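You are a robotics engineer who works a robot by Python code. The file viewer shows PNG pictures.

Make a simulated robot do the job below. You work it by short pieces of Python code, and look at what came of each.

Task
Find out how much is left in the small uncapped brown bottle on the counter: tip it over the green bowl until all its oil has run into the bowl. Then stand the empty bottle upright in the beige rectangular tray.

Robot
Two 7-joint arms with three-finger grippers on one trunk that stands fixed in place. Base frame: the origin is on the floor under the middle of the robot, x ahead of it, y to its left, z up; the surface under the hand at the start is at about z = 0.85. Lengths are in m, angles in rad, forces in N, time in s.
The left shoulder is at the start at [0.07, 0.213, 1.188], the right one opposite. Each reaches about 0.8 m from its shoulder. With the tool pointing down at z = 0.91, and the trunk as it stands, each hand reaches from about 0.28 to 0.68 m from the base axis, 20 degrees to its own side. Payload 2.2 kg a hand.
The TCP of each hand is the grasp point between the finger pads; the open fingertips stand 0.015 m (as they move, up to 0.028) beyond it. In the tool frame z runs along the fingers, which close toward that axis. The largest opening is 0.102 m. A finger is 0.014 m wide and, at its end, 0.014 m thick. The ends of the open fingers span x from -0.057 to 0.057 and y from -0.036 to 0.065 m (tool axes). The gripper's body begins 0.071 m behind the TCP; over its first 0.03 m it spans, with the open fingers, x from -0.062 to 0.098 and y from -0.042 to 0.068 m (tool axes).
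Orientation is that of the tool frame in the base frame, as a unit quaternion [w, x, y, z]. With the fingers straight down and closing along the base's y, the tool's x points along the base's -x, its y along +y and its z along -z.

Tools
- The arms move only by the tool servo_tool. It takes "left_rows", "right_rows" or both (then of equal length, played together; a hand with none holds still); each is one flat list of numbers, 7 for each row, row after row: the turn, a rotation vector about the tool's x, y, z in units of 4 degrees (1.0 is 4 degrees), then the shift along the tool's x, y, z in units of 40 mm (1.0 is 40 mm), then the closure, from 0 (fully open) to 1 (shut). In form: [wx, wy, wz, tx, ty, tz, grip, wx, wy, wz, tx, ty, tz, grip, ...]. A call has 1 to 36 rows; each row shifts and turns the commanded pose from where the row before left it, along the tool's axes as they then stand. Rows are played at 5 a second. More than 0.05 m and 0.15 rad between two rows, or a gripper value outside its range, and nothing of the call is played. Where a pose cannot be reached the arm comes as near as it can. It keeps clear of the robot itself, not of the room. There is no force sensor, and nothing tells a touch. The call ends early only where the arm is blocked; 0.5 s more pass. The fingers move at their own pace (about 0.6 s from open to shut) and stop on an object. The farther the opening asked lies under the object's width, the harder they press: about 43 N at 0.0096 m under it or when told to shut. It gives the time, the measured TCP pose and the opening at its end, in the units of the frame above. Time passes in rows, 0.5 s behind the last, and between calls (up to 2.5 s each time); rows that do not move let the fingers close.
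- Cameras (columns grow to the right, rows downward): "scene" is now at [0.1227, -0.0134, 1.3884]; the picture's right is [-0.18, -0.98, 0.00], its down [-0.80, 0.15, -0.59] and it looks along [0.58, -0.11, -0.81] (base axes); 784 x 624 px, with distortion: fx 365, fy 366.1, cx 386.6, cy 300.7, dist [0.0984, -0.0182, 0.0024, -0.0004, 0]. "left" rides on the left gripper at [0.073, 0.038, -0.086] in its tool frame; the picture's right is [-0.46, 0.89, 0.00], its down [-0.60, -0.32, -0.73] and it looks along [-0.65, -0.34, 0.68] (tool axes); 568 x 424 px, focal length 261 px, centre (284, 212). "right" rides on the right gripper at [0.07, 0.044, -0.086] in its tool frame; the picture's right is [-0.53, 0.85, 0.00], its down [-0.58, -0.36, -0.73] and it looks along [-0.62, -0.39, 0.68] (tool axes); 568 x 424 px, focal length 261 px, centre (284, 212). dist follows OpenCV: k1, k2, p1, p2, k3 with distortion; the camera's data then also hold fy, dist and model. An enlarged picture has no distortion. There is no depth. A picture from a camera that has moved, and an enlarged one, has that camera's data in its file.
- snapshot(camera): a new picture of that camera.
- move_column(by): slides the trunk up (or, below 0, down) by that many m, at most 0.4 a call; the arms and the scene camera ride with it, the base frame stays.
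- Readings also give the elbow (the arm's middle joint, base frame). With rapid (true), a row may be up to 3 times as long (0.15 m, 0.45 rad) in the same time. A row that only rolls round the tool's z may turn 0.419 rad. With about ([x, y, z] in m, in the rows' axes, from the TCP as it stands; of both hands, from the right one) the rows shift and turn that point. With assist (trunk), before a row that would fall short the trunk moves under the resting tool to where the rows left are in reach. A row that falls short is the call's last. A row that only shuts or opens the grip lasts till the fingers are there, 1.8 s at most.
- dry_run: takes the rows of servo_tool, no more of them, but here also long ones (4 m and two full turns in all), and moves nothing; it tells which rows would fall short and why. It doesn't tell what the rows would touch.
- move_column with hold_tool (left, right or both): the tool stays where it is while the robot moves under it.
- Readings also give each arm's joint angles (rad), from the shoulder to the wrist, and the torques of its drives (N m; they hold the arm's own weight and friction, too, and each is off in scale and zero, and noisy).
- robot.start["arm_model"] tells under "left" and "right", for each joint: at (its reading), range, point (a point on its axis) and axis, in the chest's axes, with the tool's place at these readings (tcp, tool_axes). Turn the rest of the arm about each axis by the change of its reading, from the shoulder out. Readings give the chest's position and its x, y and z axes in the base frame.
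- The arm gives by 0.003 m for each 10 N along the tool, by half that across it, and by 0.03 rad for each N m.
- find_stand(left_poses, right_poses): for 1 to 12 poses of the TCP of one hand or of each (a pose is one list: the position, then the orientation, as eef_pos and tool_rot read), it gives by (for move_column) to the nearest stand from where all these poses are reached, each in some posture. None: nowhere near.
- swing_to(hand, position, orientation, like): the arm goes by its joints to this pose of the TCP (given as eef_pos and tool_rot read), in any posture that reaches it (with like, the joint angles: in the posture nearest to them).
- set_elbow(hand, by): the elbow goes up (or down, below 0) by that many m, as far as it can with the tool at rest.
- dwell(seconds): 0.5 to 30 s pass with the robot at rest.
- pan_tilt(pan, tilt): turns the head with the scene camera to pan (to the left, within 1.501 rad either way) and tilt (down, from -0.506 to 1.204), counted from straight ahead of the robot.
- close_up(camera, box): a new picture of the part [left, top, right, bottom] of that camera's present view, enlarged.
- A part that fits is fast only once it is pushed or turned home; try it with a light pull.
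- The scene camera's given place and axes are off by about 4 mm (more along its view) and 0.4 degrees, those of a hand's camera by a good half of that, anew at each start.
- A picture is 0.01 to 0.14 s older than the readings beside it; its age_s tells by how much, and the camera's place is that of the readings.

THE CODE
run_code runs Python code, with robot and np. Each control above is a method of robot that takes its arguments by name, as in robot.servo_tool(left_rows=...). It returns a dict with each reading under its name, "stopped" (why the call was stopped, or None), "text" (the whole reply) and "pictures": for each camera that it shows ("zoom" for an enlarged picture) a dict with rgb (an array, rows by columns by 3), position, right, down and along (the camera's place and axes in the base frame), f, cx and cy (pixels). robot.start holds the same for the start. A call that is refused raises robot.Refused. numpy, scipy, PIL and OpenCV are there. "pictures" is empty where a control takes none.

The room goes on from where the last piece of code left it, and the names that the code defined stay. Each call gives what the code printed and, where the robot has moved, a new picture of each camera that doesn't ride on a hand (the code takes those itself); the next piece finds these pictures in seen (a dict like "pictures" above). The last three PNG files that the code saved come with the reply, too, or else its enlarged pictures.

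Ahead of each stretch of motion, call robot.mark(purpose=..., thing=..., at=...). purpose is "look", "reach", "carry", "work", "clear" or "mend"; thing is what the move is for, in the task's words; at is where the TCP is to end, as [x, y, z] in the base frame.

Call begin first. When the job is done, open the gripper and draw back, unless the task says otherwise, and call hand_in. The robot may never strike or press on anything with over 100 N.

Request:
begin()

```text
The code runs in /workdir/runs/start0.
t: 0.0
left_eef_pos: [0.4975, 0.1398, 1.2799]
left_tool_rot: [-0.001, 0.0, 1.0, 0.0]
left_width: 0.0999
left_joint angles: [2.224, 0.361, -1.639, 1.04, -1.101, 2.011, -2.375]
left_joint torques: [15.22, -0.7, 4.32, -0.13, 0.47, 0.39, 0.14]
left_elbow: [0.3036, 0.2946, 1.3661]
right_eef_pos: [0.4006, -0.2586, 1.2713]
right_tool_rot: [0.0, 0.001, 1.0, 0.0]
right_width: 0.0996
right_joint angles: [2.438, 0.852, -1.768, 1.593, -0.97, 2.011, -2.32]
right_joint torques: [10.2, -4.56, 4.8, -3.01, 0.08, -0.06, 0.06]
right_elbow: [0.2148, -0.4226, 1.3495]
trunk travel left (down, up): [-0.725, 0.215]
chest position: [-0.0008, -0.0001, 1.1869]
chest axes: [[1.0, -0.0004, 0.0], [0.0004, 1.0, 0.0], [0.0, 0.0, 1.0]]
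head pan, tilt: [-0.182, 0.942]
at 0 s; pictures: scene
```

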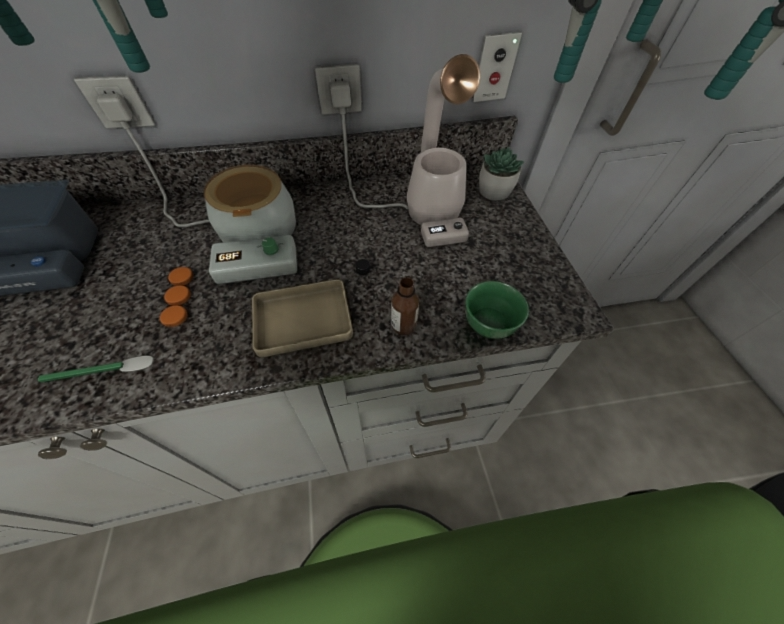

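```python
print(robot.start.keys())
print(robot.start['arm_model'])
p=robot.start['pictures']['scene']
print({k:v for k,v in p.items() if k!='rgb'})
from PIL import Image
def sv(pic,name):
    Image.fromarray(pic['rgb']).save(name)
z1=robot.close_up(camera='scene',box=[350,245,470,355])['pictures']['zoom']
z2=robot.close_up(camera='scene',box=[440,260,560,360])['pictures']['zoom']
z3=robot.close_up(camera='scene',box=[235,260,375,375])['pictures']['zoom']
for z in (z1,z2,z3): print({k:v for k,v in z.items() if k!='rgb'}, z['rgb'].shape)
```

```text
dict_keys(['stopped', 'text', 't', 'left_eef_pos', 'left_tool_rot', 'left_width', 'left_joint angles', 'left_joint torques', 'left_elbow', 'right_eef_pos', 'right_tool_rot', 'right_width', 'right_joint angles', 'right_joint torques', 'right_elbow', 'trunk travel left (down, up)', 'chest position', 'chest axes', 'head pan, tilt', 'pictures', 'arm_model'])
{'left': {'at': [2.22372, 0.36059, -1.63886, 1.04039, -1.10113, 2.00992, -2.37574], 'range': [[-1.15192, 2.96706], [-0.40143, 2.56563], [-2.56563, 2.56563], [0.03491, 2.51327], [-2.86234, 2.86234], [-2.00713, 2.00713], [-3.00197, 3.00197]], 'point': [[0.07, 0.1462, 0.0], [0.07, 0.2133, 0.0], [0.1373, 0.2452, 0.0514], [0.3034, 0.2928, 0.1761], [0.3753, 0.2593, 0.2257], [0.4989, 0.1407, 0.3063], [0.4989, 0.1406, 0.2513]], 'axis': [[0.0, -1.0, 0.0], [-0.6076, 0.0, 0.7943], [-0.7432, -0.3527, -0.5685], [0.5871, 0.0636, -0.807], [-0.6528, 0.6268, -0.4255], [0.6927, 0.7213, -0.0001], [-0.0001, 0.0003, 1.0]], 'slides': [False, False, False, False, False, False, False], 'tcp': [0.4989, 0.1406, 0.0928], 'tool_axes': [[-1.0, -0.0006, -0.0001], [-0.0006, 1.0, -0.0003], [0.0001, -0.0003, -1.0]]}, 'right': {'at': [2.43822, 0.85242, -1.76715, 1.59331, -0.96988, 2.00992, -2.31954], 'range':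 [[-1.15192, 2.96706], [-0.40143, 2.56563], [-2.56563, 2.56563], [0.03491, 2.51327], [-2.86234, 2.86234], [-2.00713, 2.00713], [-3.00197, 3.00197]], 'point': [[0.07, -0.1462, 0.0], [0.07, -0.2133, 0.0], [0.1085, -0.2814, 0.0454], [0.2164, -0.4218, 0.1639], [0.284, -0.384, 0.2165], [0.4007, -0.2587, 0.2971], [0.4007, -0.2587, 0.2421]], 'axis': [[0.0, -1.0, 0.0], [0.7626, 0.0, -0.6468], [0.4257, -0.7529, 0.5019], [-0.653, 0.1284, 0.7464], [0.6168, 0.6622, 0.4256], [-0.7318, 0.6815, 0.0001], [0.0002, 0.0004, -1.0]], 'slides': [False, False, False, False, False, False, False], 'tcp': [0.4008, -0.2586, 0.0836], 'tool_axes': [[-1.0, 0.0011, -0.0002], [0.0011, 1.0, 0.0004], [0.0002, 0.0004, -1.0]]}}
{'position': array([ 0.1227, -0.0134,  1.3884]), 'right': array([-0.1812, -0.9834,  0.    ]), 'down': array([-0.7954,  0.1466, -0.5881]), 'along': array([ 0.5783, -0.1066, -0.8088]), 'f': 365.0, 'cx': 386.6, 'cy': 300.7, 'fy': 366.1, 'dist': array([ 0.0984, -0.0182,  0.0024, -0.0004,  0.    ]), 'model': 'radial', 'age_s': 0.038}
{'position': array([ 0.1227, -0.0134,  1.3884]), 'right': array([-0.1812, -0.9834,  0.    ]), 'down': array([-0.7954,  0.1466, -0.5881]), 'along': array([ 0.5783, -0.1066, -0.8088]), 'f': 2101.0, 'cx': 258.2, 'cy': 319.0, 'age_s': 0.038} (630, 784, 3)
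{'position': array([ 0.1227, -0.0134,  1.3884]), 'right': array([-0.1812, -0.9834,  0.    ]), 'down': array([-0.7954,  0.1466, -0.5881]), 'along': array([ 0.5783, -0.1066, -0.8088]), 'f': 2315.3, 'cx': -315.9, 'cy': 257.0, 'age_s': 0.038} (630, 784, 3)
{'position': array([ 0.1227, -0.0134,  1.3884]), 'right': array([-0.1812, -0.9834,  0.    ]), 'down': array([-0.7954,  0.1466, -0.5881]), 'along': array([ 0.5783, -0.1066, -0.8088]), 'f': 2011.4, 'cx': 834.4, 'cy': 223.6, 'age_s': 0.038} (630, 784, 3)
at 0 s; pictures: 002_zoom.png, 003_zoom.png, 004_zoom.png
```

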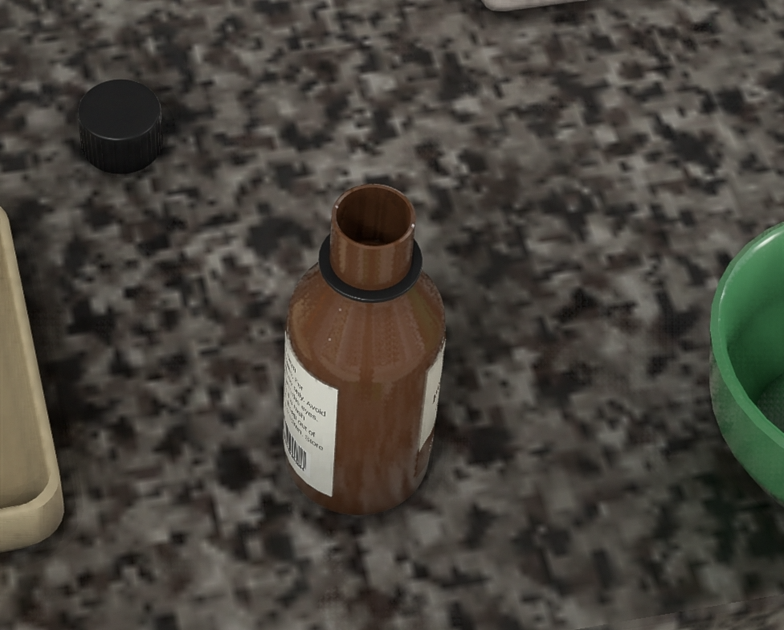

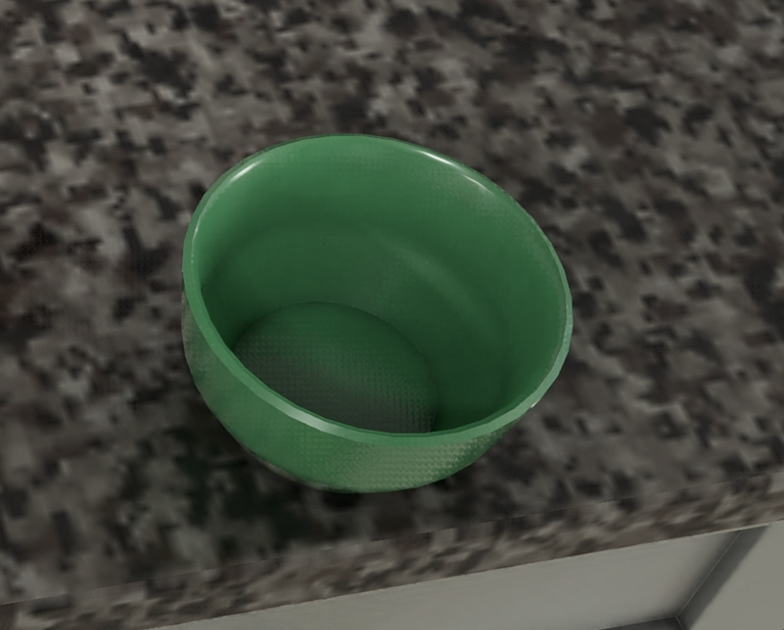

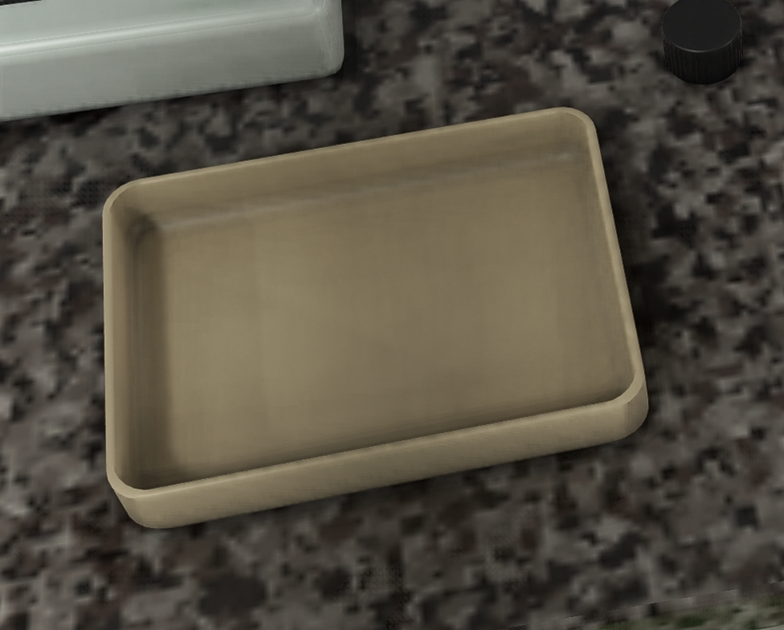

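```python
L0=robot.snapshot(camera='left')['pictures']['left']
R0=robot.snapshot(camera='right')['pictures']['right']
sv(L0,'L0.png');sv(R0,'R0.png')
for z in (L0,R0): print({k:v for k,v in z.items() if k!='rgb'}, z['rgb'].shape)
```

```text
{'position': array([0.4265, 0.1788, 1.3657]), 'right': array([ 0.4659,  0.8849, -0.0015]), 'down': array([ 0.6033, -0.3165,  0.732 ]), 'along': array([ 0.6472, -0.3419, -0.6813]), 'f': 260.6, 'cx': 284.0, 'cy': 212.0, 'age_s': 0.016} (424, 568, 3)
{'position': array([ 0.3309, -0.2149,  1.3568]), 'right': array([5.346e-01, 8.451e-01, 2.000e-04]), 'down': array([ 0.5758, -0.3645,  0.7319]), 'along': array([ 0.6186, -0.3911, -0.6815]), 'f': 260.6, 'cx': 284.0, 'cy': 212.0, 'age_s': 0.018} (424, 568, 3)
at 0 s; pictures: L0.png, R0.png
```

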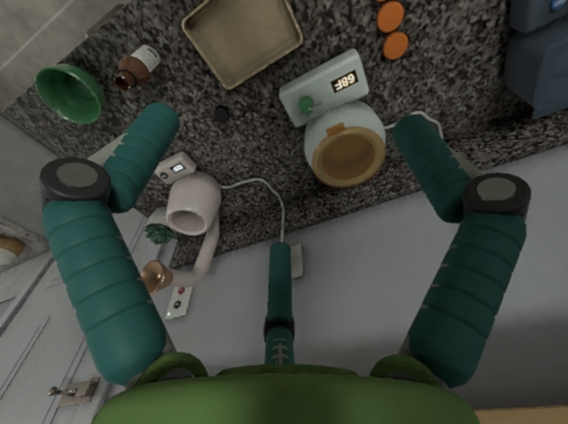

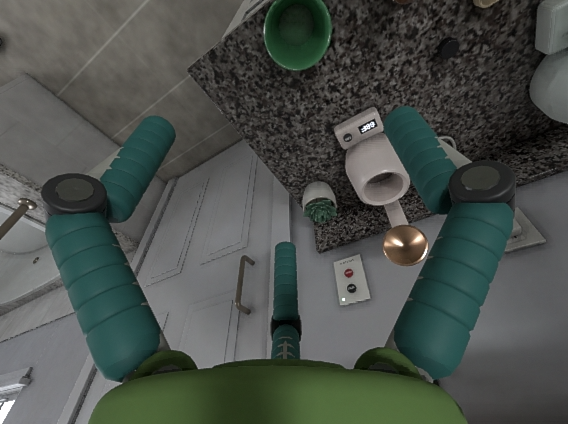

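```python
zl1=robot.close_up(camera='left',box=[100,30,180,100])['pictures']['zoom']
zl2=robot.close_up(camera='left',box=[20,50,120,135])['pictures']['zoom']
zr1=robot.close_up(camera='right',box=[250,0,350,80])['pictures']['zoom']
for z in (zl1,zl2,zr1): print({k:v for k,v in z.items() if k!='rgb'}, z['rgb'].shape)
```

```text
{'position': array([0.4265, 0.1788, 1.3657]), 'right': array([ 0.4659,  0.8849, -0.0015]), 'down': array([ 0.6033, -0.3165,  0.732 ]), 'along': array([ 0.6472, -0.3419, -0.6813]), 'f': 1578.7, 'cx': 1156.2, 'cy': 1102.4, 'age_s': 0.016} (424, 568, 3)
{'position': array([0.4265, 0.1788, 1.3657]), 'right': array([ 0.4659,  0.8849, -0.0015]), 'down': array([ 0.6033, -0.3165,  0.732 ]), 'along': array([ 0.6472, -0.3419, -0.6813]), 'f': 1300.1, 'cx': 1351.5, 'cy': 808.1, 'age_s': 0.016} (424, 568, 3)
{'position': array([ 0.3309, -0.2149,  1.3568]), 'right': array([5.346e-01, 8.451e-01, 2.000e-04]), 'down': array([ 0.5758, -0.3645,  0.7319]), 'along': array([ 0.6186, -0.3911, -0.6815]), 'f': 1381.3, 'cx': 199.2, 'cy': 1123.6, 'age_s': 0.018} (424, 568, 3)
at 0 s; pictures: 007_zoom.png, 008_zoom.png, 009_zoom.png
```

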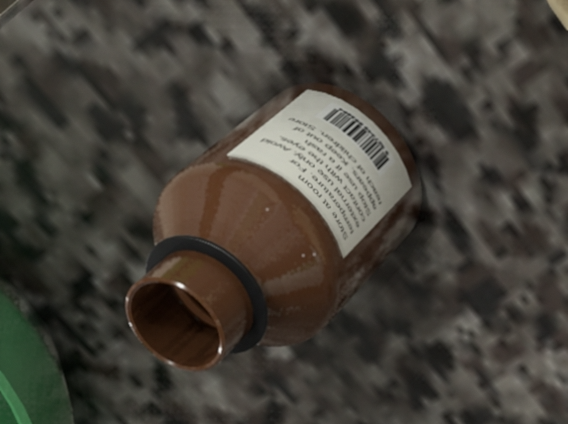

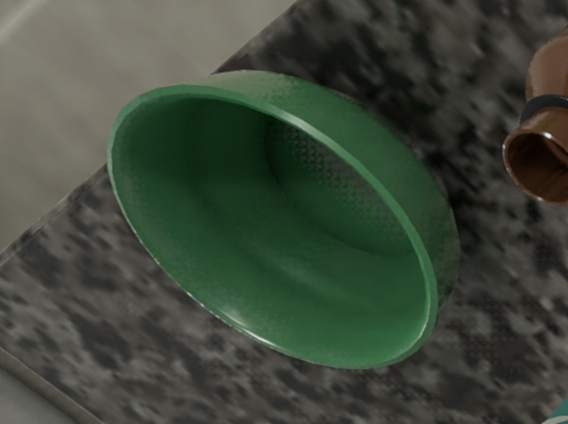

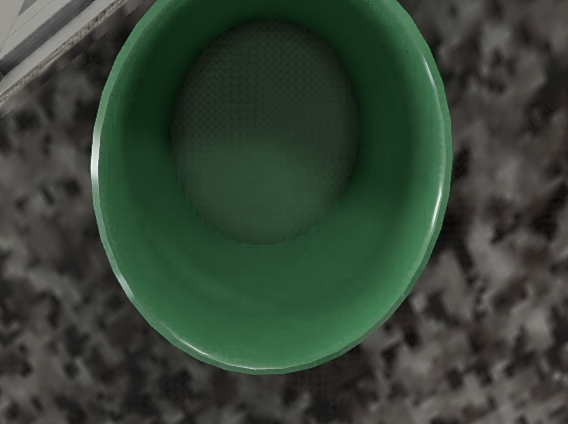

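```python
import cv2
from scipy.optimize import least_squares
from scipy.spatial.transform import Rotation as Rot
def ray(p,u,v):
    if 'dist' in p:
        K=np.array([[p['f'],0,p['cx']],[0,p['fy'],p['cy']],[0,0,1]])
        x,y=cv2.undistortPoints(np.array([[[u,v]]],float),K,np.array(p['dist']))[0,0]
    else:
        x=(u-p['cx'])/p['f'];y=(v-p['cy'])/p['f']
    d=p['along']+x*p['right']+y*p['down']
    return np.array(p['position']),d/np.linalg.norm(d)
def proj(p,X):
    X=np.atleast_2d(X)-p['position']
    c=np.stack([X@p['right'],X@p['down'],X@p['along']],1)
    if 'dist' in p:
        K=np.array([[p['f'],0,p['cx']],[0,p['fy'],p['cy']],[0,0,1]])
        return cv2.projectPoints(c,np.zeros(3),np.zeros(3),K,np.array(p['dist']))[0][:,0]
    return np.stack([p['cx']+p['f']*c[:,0]/c[:,2],p['cy']+p['f']*c[:,1]/c[:,2]],1)
def onz(p,u,v,z):
    o,d=ray(p,u,v);return o+d*(z-o[2])/d[2]
def tri(*obs):
    A=np.zeros((3,3));b=np.zeros(3);rs=[]
    for p,u,v in obs:
        o,d=ray(p,u,v);M=np.eye(3)-np.outer(d,d);A+=M;b+=M@o;rs.append((o,M))
    X=np.linalg.solve(A,b)
    return X,[np.linalg.norm(M@(X-o)) for o,M in rs]
np.set_printoptions(precision=4,suppress=True)
print('mouth',tri((z1,374,215),(zl1,175,324)))
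def fitcircle(obs,x0):
    def res(x):
        r=[]
        for p,pts in obs:
            for u,v in pts:
                q=onz(p,u,v,x[2]);r.append(np.hypot(*(q[:2]-x[:2]))-x[3])
        return r
    s=least_squares(res,x0);return s.x,np.abs(s.fun).max()
rim_s=[(183,265),(200,205),(260,153),(340,134),(440,150),(520,203),(572,310),(540,397),(430,444),(330,432),(230,372)]
rim_l=[(107,152),(130,102),(190,85),(290,112),(380,185),(438,300),(420,347),(365,368),(260,342),(170,278)]
rim_r=[(92,180),(110,75),(150,0),(400,0),(440,75),(452,160),(420,282),(340,357),(260,375),(170,347),(112,270)]
print('bowl',fitcircle([(z2,rim_s),(zl2,rim_l),(zr1,rim_r)],[.45,-.25,.9,.05]))
print('bowl s,l',fitcircle([(z2,rim_s),(zl2,rim_l)],[.45,-.25,.9,.05]))
print('bowl s,r',fitcircle([(z2,rim_s),(zr1,rim_r)],[.45,-.25,.9,.05]))
print('bowl l,r',fitcircle([(zl2,rim_l),(zr1,rim_r)],[.45,-.25,.9,.05]))
print('bowl floor',fitcircle([(z2,[(236,347),(270,312),(320,302),(390,324),(430,370),(440,410)]),(zr1,[(170,135),(200,50),(268,18),(340,55),(360,125),(325,218),(262,245),(195,210)]),(zl2,[(265,140),(290,198),(350,240),(400,255)])],[.45,-.25,.86,.03]))
print('mouth',fitcircle([(z1,[(333,213),(345,191),(373,184),(402,192),(415,217),(403,240),(374,247),(345,238)]),(zl1,[(125,305),(137,282),(160,277),(200,296),(223,337),(215,362),(192,371),(150,352)])],[.42,-.1,.95,.012]))
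print('collar',fitcircle([(z1,[(319,260),(330,285),(370,302),(410,288),(423,260)]),(zl1,[(146,266),(160,244),(190,236),(235,256),(265,302),(262,335)])],[.42,-.1,.95,.012]))
```

```text
mouth (array([ 0.4499, -0.1034,  0.9676]), [np.float64(0.0008361982830689637), np.float64(0.0008361982830689108)])
bowl (array([ 0.4272, -0.2512,  0.905 ,  0.0498]), np.float64(0.0026204034127283657))
bowl s,l (array([ 0.4259, -0.248 ,  0.9084,  0.0491]), np.float64(0.001657792676244392))
bowl s,r (array([ 0.4293, -0.2522,  0.9024,  0.0499]), np.float64(0.002290195964497338))
bowl l,r (array([ 0.4268, -0.2522,  0.9037,  0.0503]), np.float64(0.0017345648120244764))
bowl floor (array([ 0.4278, -0.2515,  0.8538,  0.0286]), np.float64(0.003091375659998487))
mouth (array([ 0.4499, -0.1033,  0.9679,  0.0108]), np.float64(0.0012206720680468415))
collar (array([-85.745 , 125.6809,   1.3791, 152.23  ]), np.float64(0.0003144186546819583))
at 0 s; pictures: none, as the robot has not moved
```

```python
zl3=robot.close_up(camera='left',box=[170,0,320,100])['pictures']['zoom']
sv(zl3,'zl3.png')
def circ(c,r,n=72):
    t=np.linspace(0,2*np.pi,n)
    return np.stack([c[0]+r*np.cos(t),c[1]+r*np.sin(t),np.full(n,c[2])],1)
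def overlay(p,curves,name,col=(0,255,255),scale=1):
    im=p['rgb'].copy()
    if scale!=1: im=cv2.resize(im,None,fx=scale,fy=scale,interpolation=cv2.INTER_CUBIC)
    for c in curves:
        uv=proj(p,c)*scale
        cv2.polylines(im,[np.round(uv*16).astype(np.int32)],False,col,1,cv2.LINE_AA,4)
    Image.fromarray(im).save(name)
bx,by=0.4499,-0.1033
prof=[(0.968,0.0108),(0.953,0.0137),(0.930,0.0215),(0.852,0.0215)]
cs=[circ([bx,by,z],r) for z,r in prof]
overlay(z1,cs,'o1.png');overlay(zl1,cs,'o2.png')
```

```text
at 0 s; pictures: zl3.png, o1.png, o2.png
```

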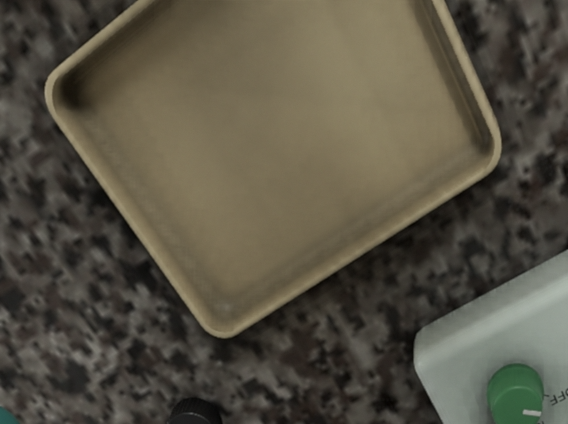

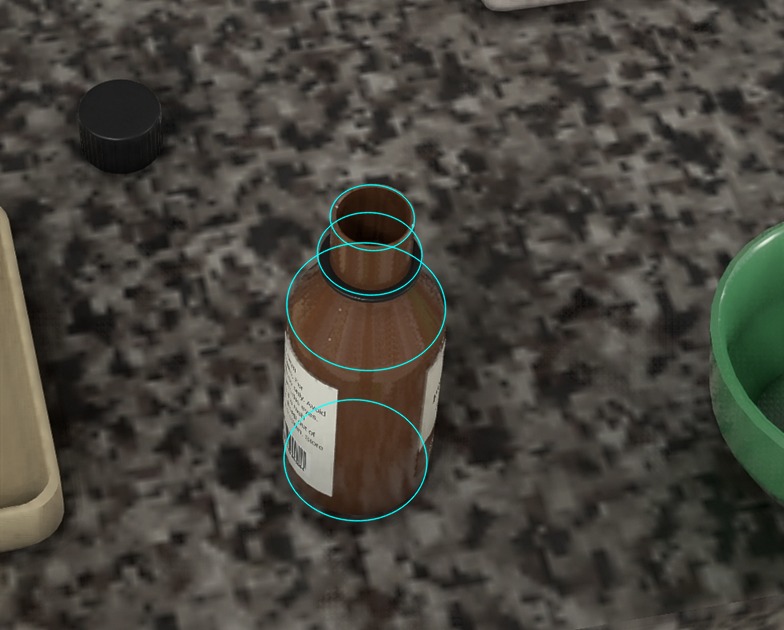

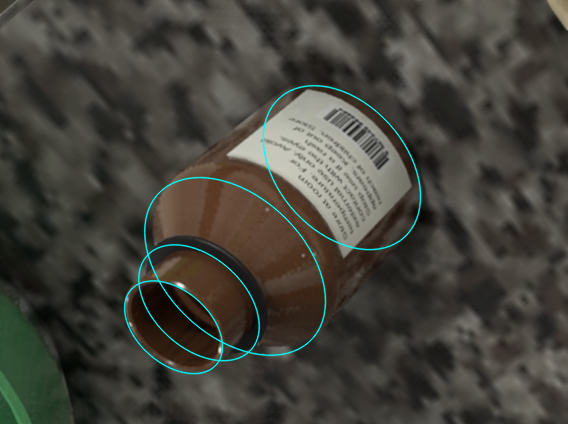

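```python
print('tray far right',tri((z3,586,114),(zl3,222,337)))
print('tray far left',tri((z3,113,190),(zl3,497,165)))
print('tray near right',tri((z3,634,393),(zl3,46,88)))
for zz in (0.875,0.88):
  print(zz,[onz(z3,u,v,zz) for u,v in [(586,114),(113,190),(634,393),(117,487)]])
S0=robot.start['pictures']['scene']
print('tray bottom near', onz(z3,380,486,0.85), 'top near', onz(z3,380,451,0.878))
print('cap',tri((z1,120,110),(L0,221,116)))
print('white machine ctl', tri((S0,437,229),(R0,368,127)), tri((S0,437,229),(L0,177,168)))
print('white machine top', tri((S0,441,162),(R0,385,187),(L0,187,217)))
print('lamp', tri((S0,461,78),(R0,405,245),(L0,153,276)))
print('plant', tri((S0,503,163),(R0,320,208),(L0,160,233)))
print('green machine knob', tri((S0,270,244),(L0,305,105)))
print('counter corner', tri((S0,611,326),(R0,187,70)))
for uv in [(611,326),(400,366),(200,402),(520,190)]: print(onz(S0,*uv,0.85))
# counter height by plane sweep
zs=robot.close_up(camera='scene',box=[400,235,560,345])['pictures']['zoom']
zr=robot.close_up(camera='right',box=[290,20,450,140])['pictures']['zoom']
def ortho(p,z,xr,yr,res=0.0005):
    xs=np.arange(xr[0],xr[1],res);ys=np.arange(yr[0],yr[1],res)
    X,Y=np.meshgrid(xs,ys,indexing='ij')
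    uv=proj(p,np.stack([X.ravel(),Y.ravel(),np.full(X.size,z)],1)).astype(np.float32)
    g=cv2.cvtColor(p['rgb'],cv2.COLOR_RGB2GRAY)
    return cv2.remap(g,uv[:,0].reshape(X.shape),uv[:,1].reshape(X.shape),cv2.INTER_LINEAR).astype(np.float32)
for z in (0.84,0.85,0.86):
    a=ortho(zs,z,(0.50,0.56),(-0.22,-0.15));b=ortho(zr,z,(0.48,0.58),(-0.24,-0.13))
    m=cv2.matchTemplate(b,a,cv2.TM_CCOEFF_NORMED);i=np.unravel_index(m.argmax(),m.shape)
    print(z,m.max(),(np.array(i)-40)*0.0005)
```

```text
tray far right (array([ 0.5557, -0.0079,  0.8649]), [np.float64(0.0011575611947063792), np.float64(0.0011575611947063438)])
tray far left (array([0.5505, 0.1451, 0.868 ]), [np.float64(0.00029318742303663213), np.float64(0.0002931874230366387)])
tray near right (array([ 0.439 , -0.0095,  0.8732]), [np.float64(0.0020301441627408267), np.float64(0.002030144162740784)])
0.875 [array([ 0.5484, -0.0089,  0.875 ]), array([0.5446, 0.1432, 0.875 ]), array([ 0.4393, -0.0112,  0.875 ]), array([0.435 , 0.1392, 0.875 ])]
0.88 [array([ 0.5442, -0.0089,  0.88  ]), array([0.5405, 0.1416, 0.88  ]), array([ 0.4362, -0.0112,  0.88  ]), array([0.4319, 0.1377, 0.88  ])]
tray bottom near [0.4361 0.0685 0.85  ] top near [0.4314 0.0637 0.878 ]
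cap (array([ 0.5914, -0.0531,  0.8632]), [np.float64(0.0002479542787571053), np.float64(0.0002479542787572133)])
white machine ctl (array([ 0.6486, -0.2145,  0.8728]), [np.float64(0.00047336881792364705), np.float64(0.0004733688179237054)]) (array([ 0.6378, -0.2103,  0.8847]), [np.float64(0.000689436506605972), np.float64(0.0006894365066060649)])
white machine top (array([ 0.7205, -0.2284,  0.9714]), [np.float64(0.0022739557662387676), np.float64(0.003961286449921501), np.float64(0.0061756998132065175)])
lamp (array([ 0.6937, -0.2321,  1.1283]), [np.float64(0.000392578414810929), np.float64(0.0010939702845567379), np.float64(0.0007276851045527852)])
plant (array([ 0.764 , -0.3835,  0.9215]), [np.float64(0.0017836143950814307), np.float64(0.0026507278709040115), np.float64(0.0011091885366014843)])
green machine knob (array([0.6342, 0.1108, 0.9017]), [np.float64(0.0018323881039087981), np.float64(0.0018323881039089697)])
counter corner (array([ 0.3826, -0.4457,  0.8568]), [np.float64(0.004500027992922367), np.float64(0.004500027992922419)])
[ 0.3881 -0.4469  0.85  ]
[ 0.3765 -0.0821  0.85  ]
[0.3764 0.2207 0.85  ]
[ 0.7595 -0.4406  0.85  ]
0.84 0.9795957 [-0.0035  0.0015]
0.85 0.98897105 [ 0.     -0.0025]
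0.86 0.9831452 [ 0.0035 -0.0065]
at 0 s; pictures: 011_zoom.png, 012_zoom.png
```

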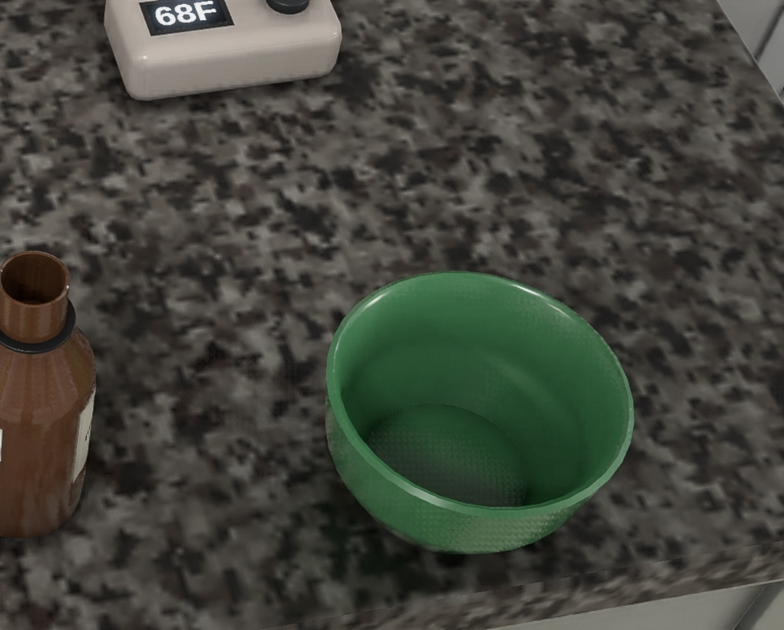

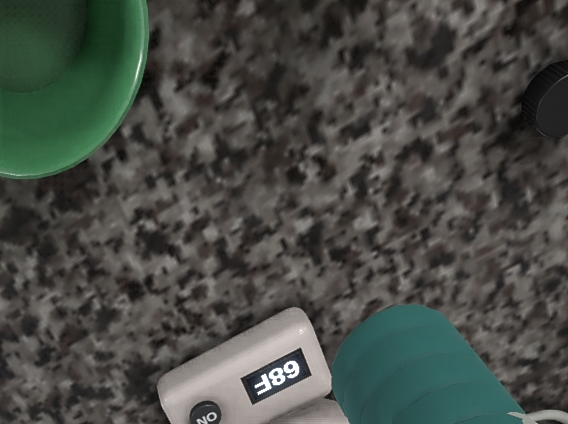

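```python
prof=[(0.968,0.0105),(0.951,0.0137),(0.924,0.0215),(0.915,0.0215),(0.862,0.0215),(0.853,0.0205)]
cs=[circ([bx,by,z],r) for z,r in prof]
overlay(zl1,cs,'o2.png',scale=2)
zz1=robot.close_up(camera='scene',box=[375,268,435,342])['pictures']['zoom']
overlay(zz1,cs,'o1.png',scale=1.5)
im=cv2.resize(zl1['rgb'],None,fx=2,fy=2,interpolation=cv2.INTER_CUBIC)
Image.fromarray((255*(im/255.)**0.6).astype(np.uint8)).save('o3.png')
AM=robot.start['arm_model']
chest=np.array(robot.start['chest position'])
def fk(h,q,ch=None):
    ch=chest if ch is None else ch
    m=AM[h];R=np.eye(3);t=np.zeros(3);pts=[]
    for i in range(7):
        a=np.array(m['axis'][i]);a/=np.linalg.norm(a);p=np.array(m['point'][i])
        pts.append(R@p+t+ch)
        Ri=Rot.from_rotvec(a*(q[i]-m['at'][i])).as_matrix()
        t=t+R@(p-Ri@p);R=R@Ri
    return R@np.array(m['tcp'])+t+ch, R@np.array(m['tool_axes']).T, np.array(pts)
print(fk('right',robot.start['right_joint angles']))
print(fk('right',np.zeros(7)))
print(fk('left',np.zeros(7)))
```

```text
(array([ 0.4   , -0.2589,  1.2703]), array([[-1.    ,  0.0011, -0.0013],
       [ 0.0011,  1.    , -0.0009],
       [ 0.0013, -0.0009, -1.    ]]), array([[ 0.0692, -0.1463,  1.1869],
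       [ 0.0692, -0.2134,  1.1869],
       [ 0.1077, -0.2815,  1.2323],
       [ 0.2157, -0.4218,  1.3508],
       [ 0.2834, -0.384 ,  1.4033],
       [ 0.4002, -0.2587,  1.4838],
       [ 0.4001, -0.2588,  1.4288]]))
(array([ 0.0692, -0.2133,  0.3935]), array([[-1.    ,  0.0001, -0.0001],
       [ 0.0001,  1.    , -0.0001],
       [ 0.0001, -0.0001, -1.    ]]), array([[ 0.0692, -0.1463,  1.1869],
       [ 0.0692, -0.2134,  1.1869],
       [ 0.0692, -0.2134,  1.0965],
       [ 0.0979, -0.2134,  0.8853],
       [ 0.0692, -0.2134,  0.7962],
       [ 0.0691, -0.2134,  0.607 ],
       [ 0.0691, -0.2134,  0.552 ]]))
(array([0.0691, 0.2132, 0.3934]), array([[-1.    ,  0.    ,  0.    ],
       [ 0.    ,  1.    , -0.0001],
       [-0.    , -0.0001, -1.    ]]), array([[0.0692, 0.1461, 1.1869],
       [0.0692, 0.2132, 1.1869],
       [0.0691, 0.2132, 1.0964],
       [0.0979, 0.2132, 0.8853],
       [0.0692, 0.2132, 0.7962],
       [0.0691, 0.2131, 0.6069],
       [0.0691, 0.2131, 0.5519]]))
at 0 s; pictures: o2.png, o1.png, o3.png
```

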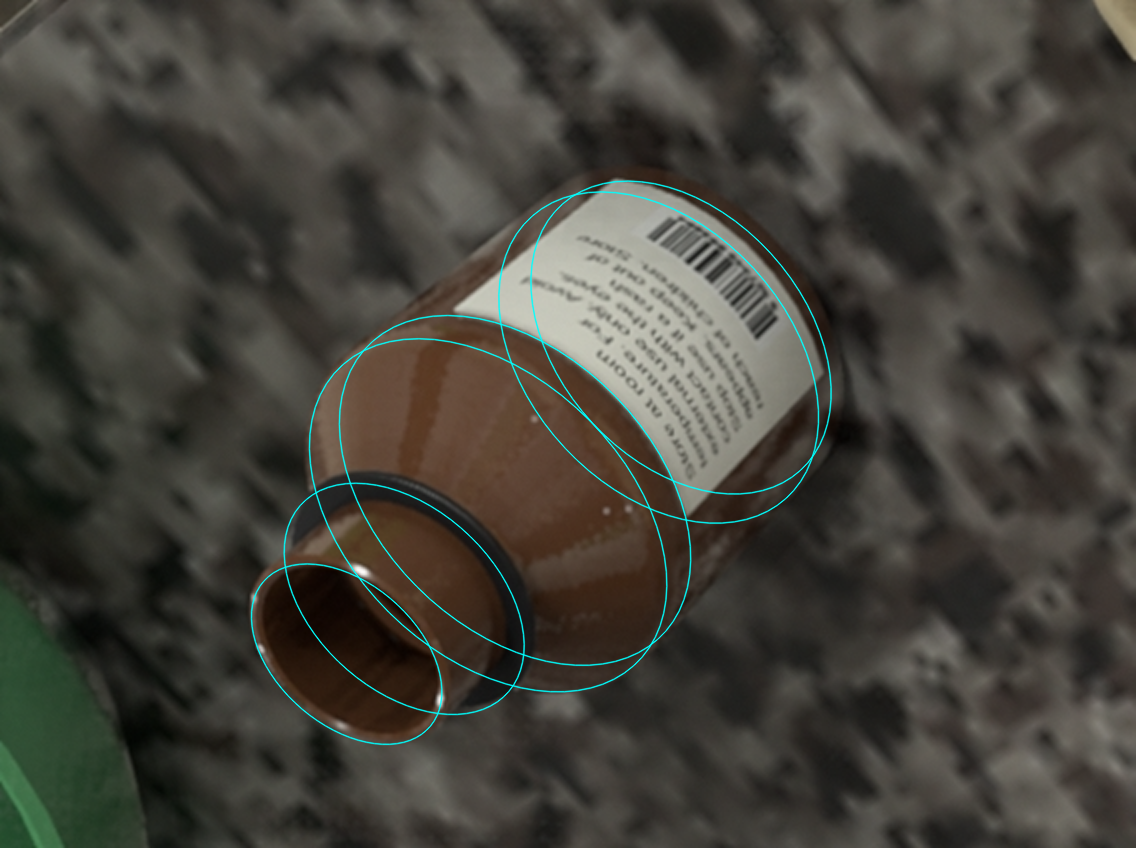

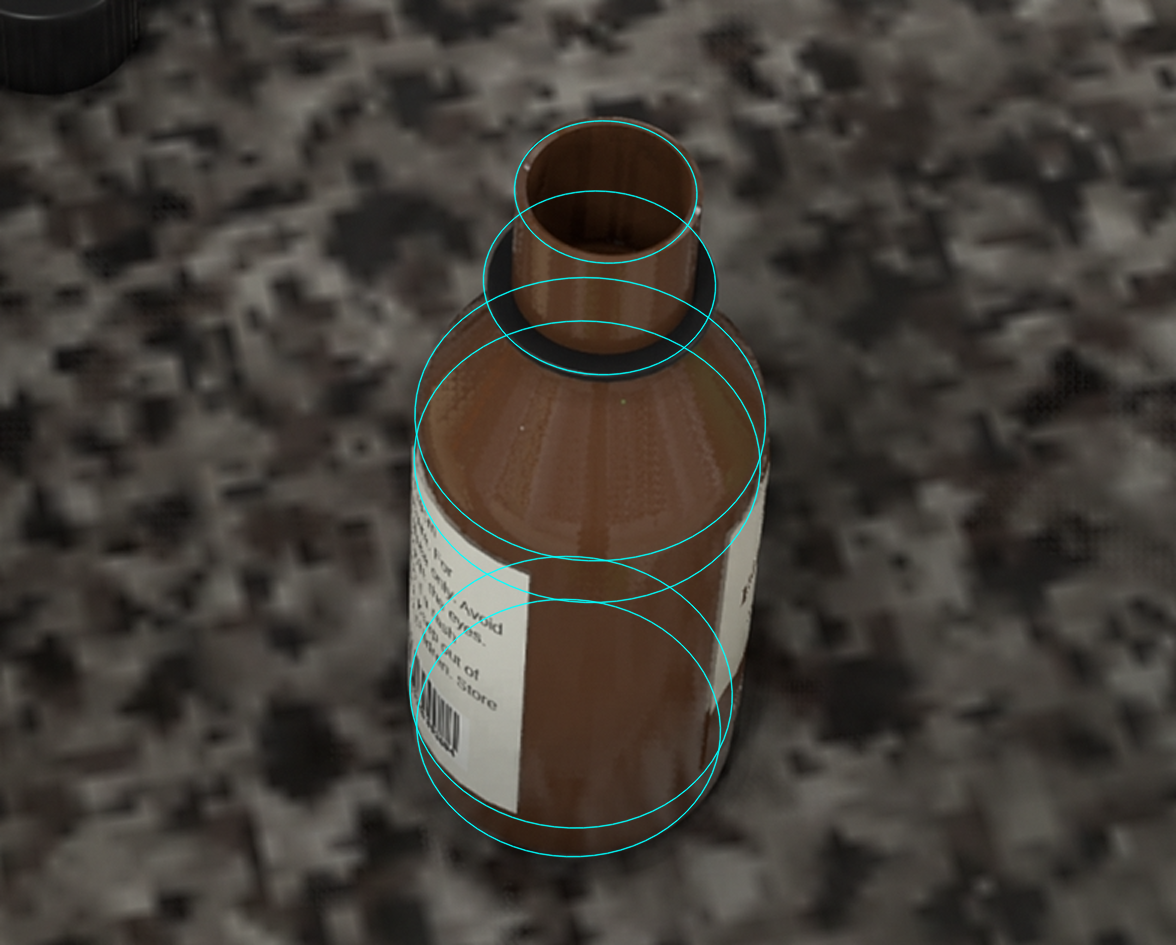

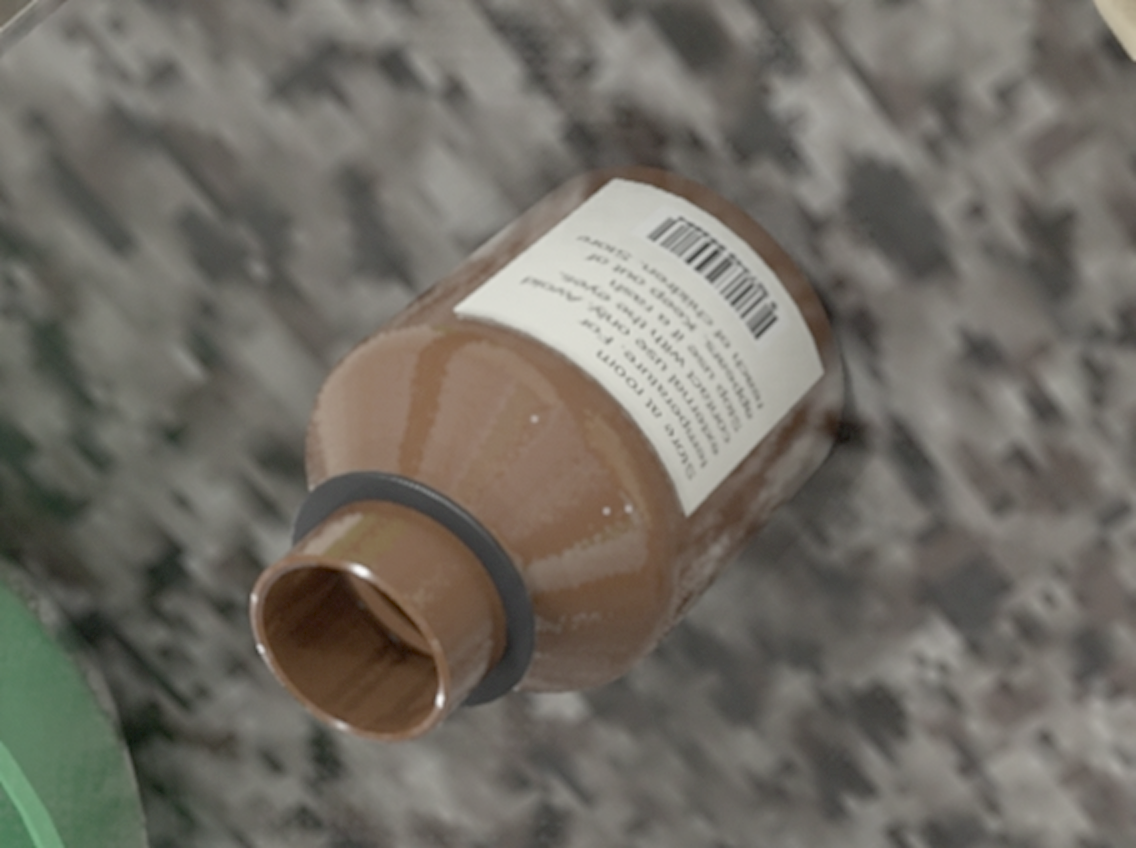

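```python
f1=robot.close_up(camera='scene',box=[540,0,784,130])['pictures']['zoom']
f2=robot.close_up(camera='right',box=[200,225,370,385])['pictures']['zoom']
f3=robot.close_up(camera='right',box=[20,100,230,260])['pictures']['zoom']
for i,f in enumerate((f1,f2,f3)):
    Image.fromarray((255*(f['rgb']/255.)**0.6).astype(np.uint8)).save(f'f{i}.png')
    print({k:v for k,v in f.items() if k in('f','cx','cy')})
```

```text
{'f': 1297.6, 'cx': -515.0, 'cy': 1077.5}
{'f': 690.7, 'cx': 281.4, 'cy': -34.4}
{'f': 690.7, 'cx': 705.3, 'cy': 296.8}
at 0 s; pictures: f0.png, f1.png, f2.png
```

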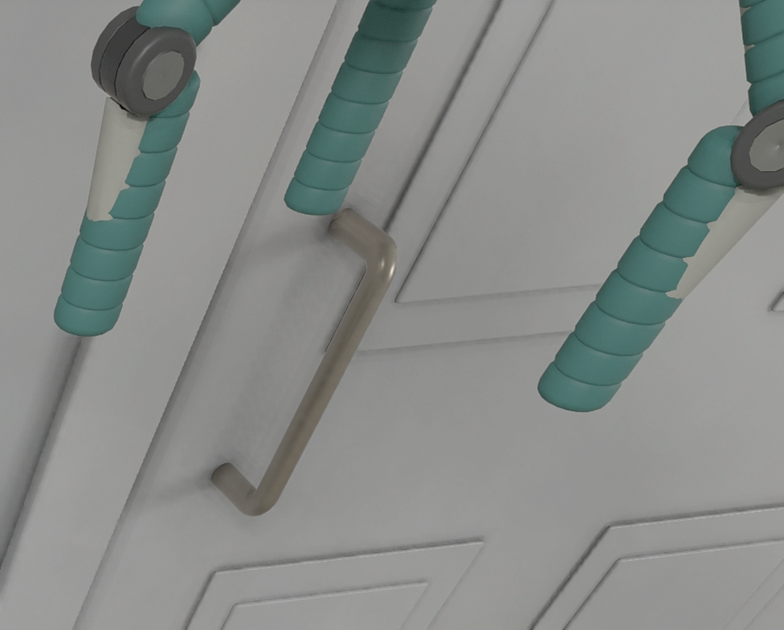

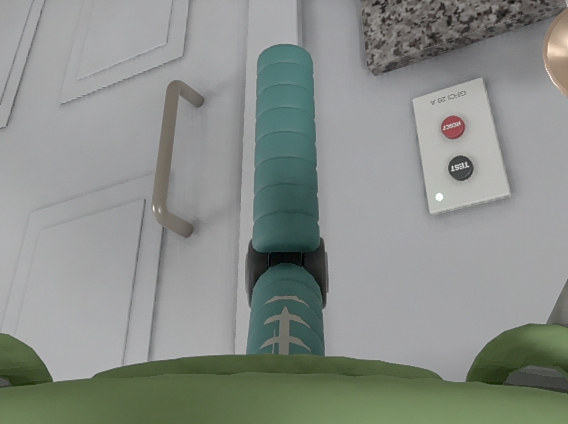

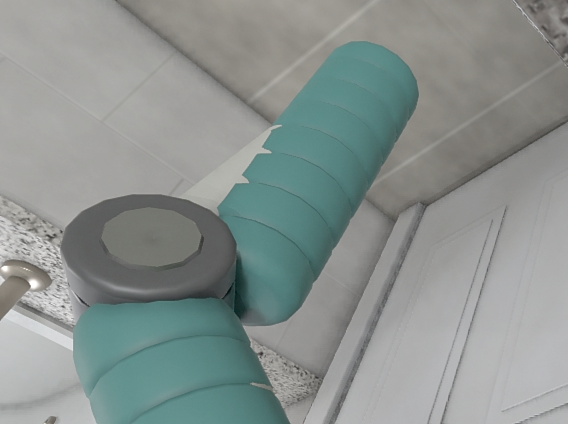

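```python
PROF=np.array([(0.0,0.0195),(0.003,0.0215),(0.071,0.0215),(0.077,0.0203),(0.097,0.0105),(0.0975,0.0137),(0.100,0.0137),(0.1005,0.0105),(0.118,0.0105)])
hs=np.linspace(0,0.118,237);rs=np.interp(hs,PROF[:,0],PROF[:,1])
tt=np.linspace(0,2*np.pi,90)
BP=np.stack([np.outer(rs,np.cos(tt)).ravel(),np.outer(rs,np.sin(tt)).ravel(),np.repeat(hs,len(tt))],1)
from scipy.spatial import cKDTree
def grasp2d(theta,vU):
    # u lateral (+ = two-finger side), v = up perpendicular to tool z
    P=np.stack([BP[:,1],BP[:,2]*np.cos(theta)+BP[:,0]*np.sin(theta)],1);T=cKDTree(P)
    def F(x):
        u,v,d,rc=x
        return np.array([[u+rc*np.cos(a+d),v+rc*np.sin(a+d)] for a in np.radians([60,-60,180])])
    def res(x):
        f=F(x);return list(T.query(f)[0]-0.007)+[f[0,1]-vU]
    s=least_squares(res,[0.008,vU-0.033,0.1,0.04],x_scale=[.01,.01,.2,.01],diff_step=1e-3);return s.x,F(s.x),np.abs(s.fun).max()
for th in (15,20):
  for hU in (0.080,0.085,0.088,0.091,0.094,0.108):
    t=np.radians(th);x,f,e=grasp2d(t,hU*np.cos(t))
    print(th,hU,'u %.4f hTCP %.4f roll %.1f width %.4f'%(x[0],x[1]/np.cos(t),np.degrees(x[2]),2*(x[3]-0.007)),'heights',f[:,1]/np.cos(t),round(e,5))
```

```text
15 0.08 u 0.0089 hTCP 0.0459 roll 1.5 width 0.0609 heights [0.08   0.0129 0.0449] 0.0
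15 0.085 u 0.0081 hTCP 0.0509 roll 3.7 width 0.0594 heights [0.085  0.0193 0.0485] 0.0
15 0.088 u 0.0076 hTCP 0.0539 roll 5.1 width 0.0585 heights [0.088  0.0232 0.0506] 0.0
15 0.091 u 0.0071 hTCP 0.0569 roll 6.5 width 0.0577 heights [0.091  0.0271 0.0527] 0.0
15 0.094 u 0.0066 hTCP 0.0599 roll 8.0 width 0.0570 heights [0.094  0.031  0.0548] 0.0
15 0.108 u 0.0058 hTCP 0.0739 roll 10.5 width 0.0558 heights [0.108  0.0464 0.0674] 0.0
20 0.08 u 0.0090 hTCP 0.0450 roll 1.4 width 0.0609 heights [0.08  0.011 0.044] 0.0
20 0.085 u 0.0082 hTCP 0.0500 roll 3.5 width 0.0595 heights [0.085  0.0174 0.0476] 0.0
20 0.088 u 0.0077 hTCP 0.0530 roll 4.9 width 0.0586 heights [0.088  0.0213 0.0497] 0.0
20 0.091 u 0.0072 hTCP 0.0560 roll 6.4 width 0.0578 heights [0.091  0.0252 0.0517] 0.0
20 0.094 u 0.0067 hTCP 0.0590 roll 7.9 width 0.0570 heights [0.094  0.0291 0.0538] 0.0
20 0.108 u 0.0058 hTCP 0.0730 roll 10.5 width 0.0558 heights [0.108  0.0447 0.0662] 0.0
at 0 s; pictures: none, as the robot has not moved
```

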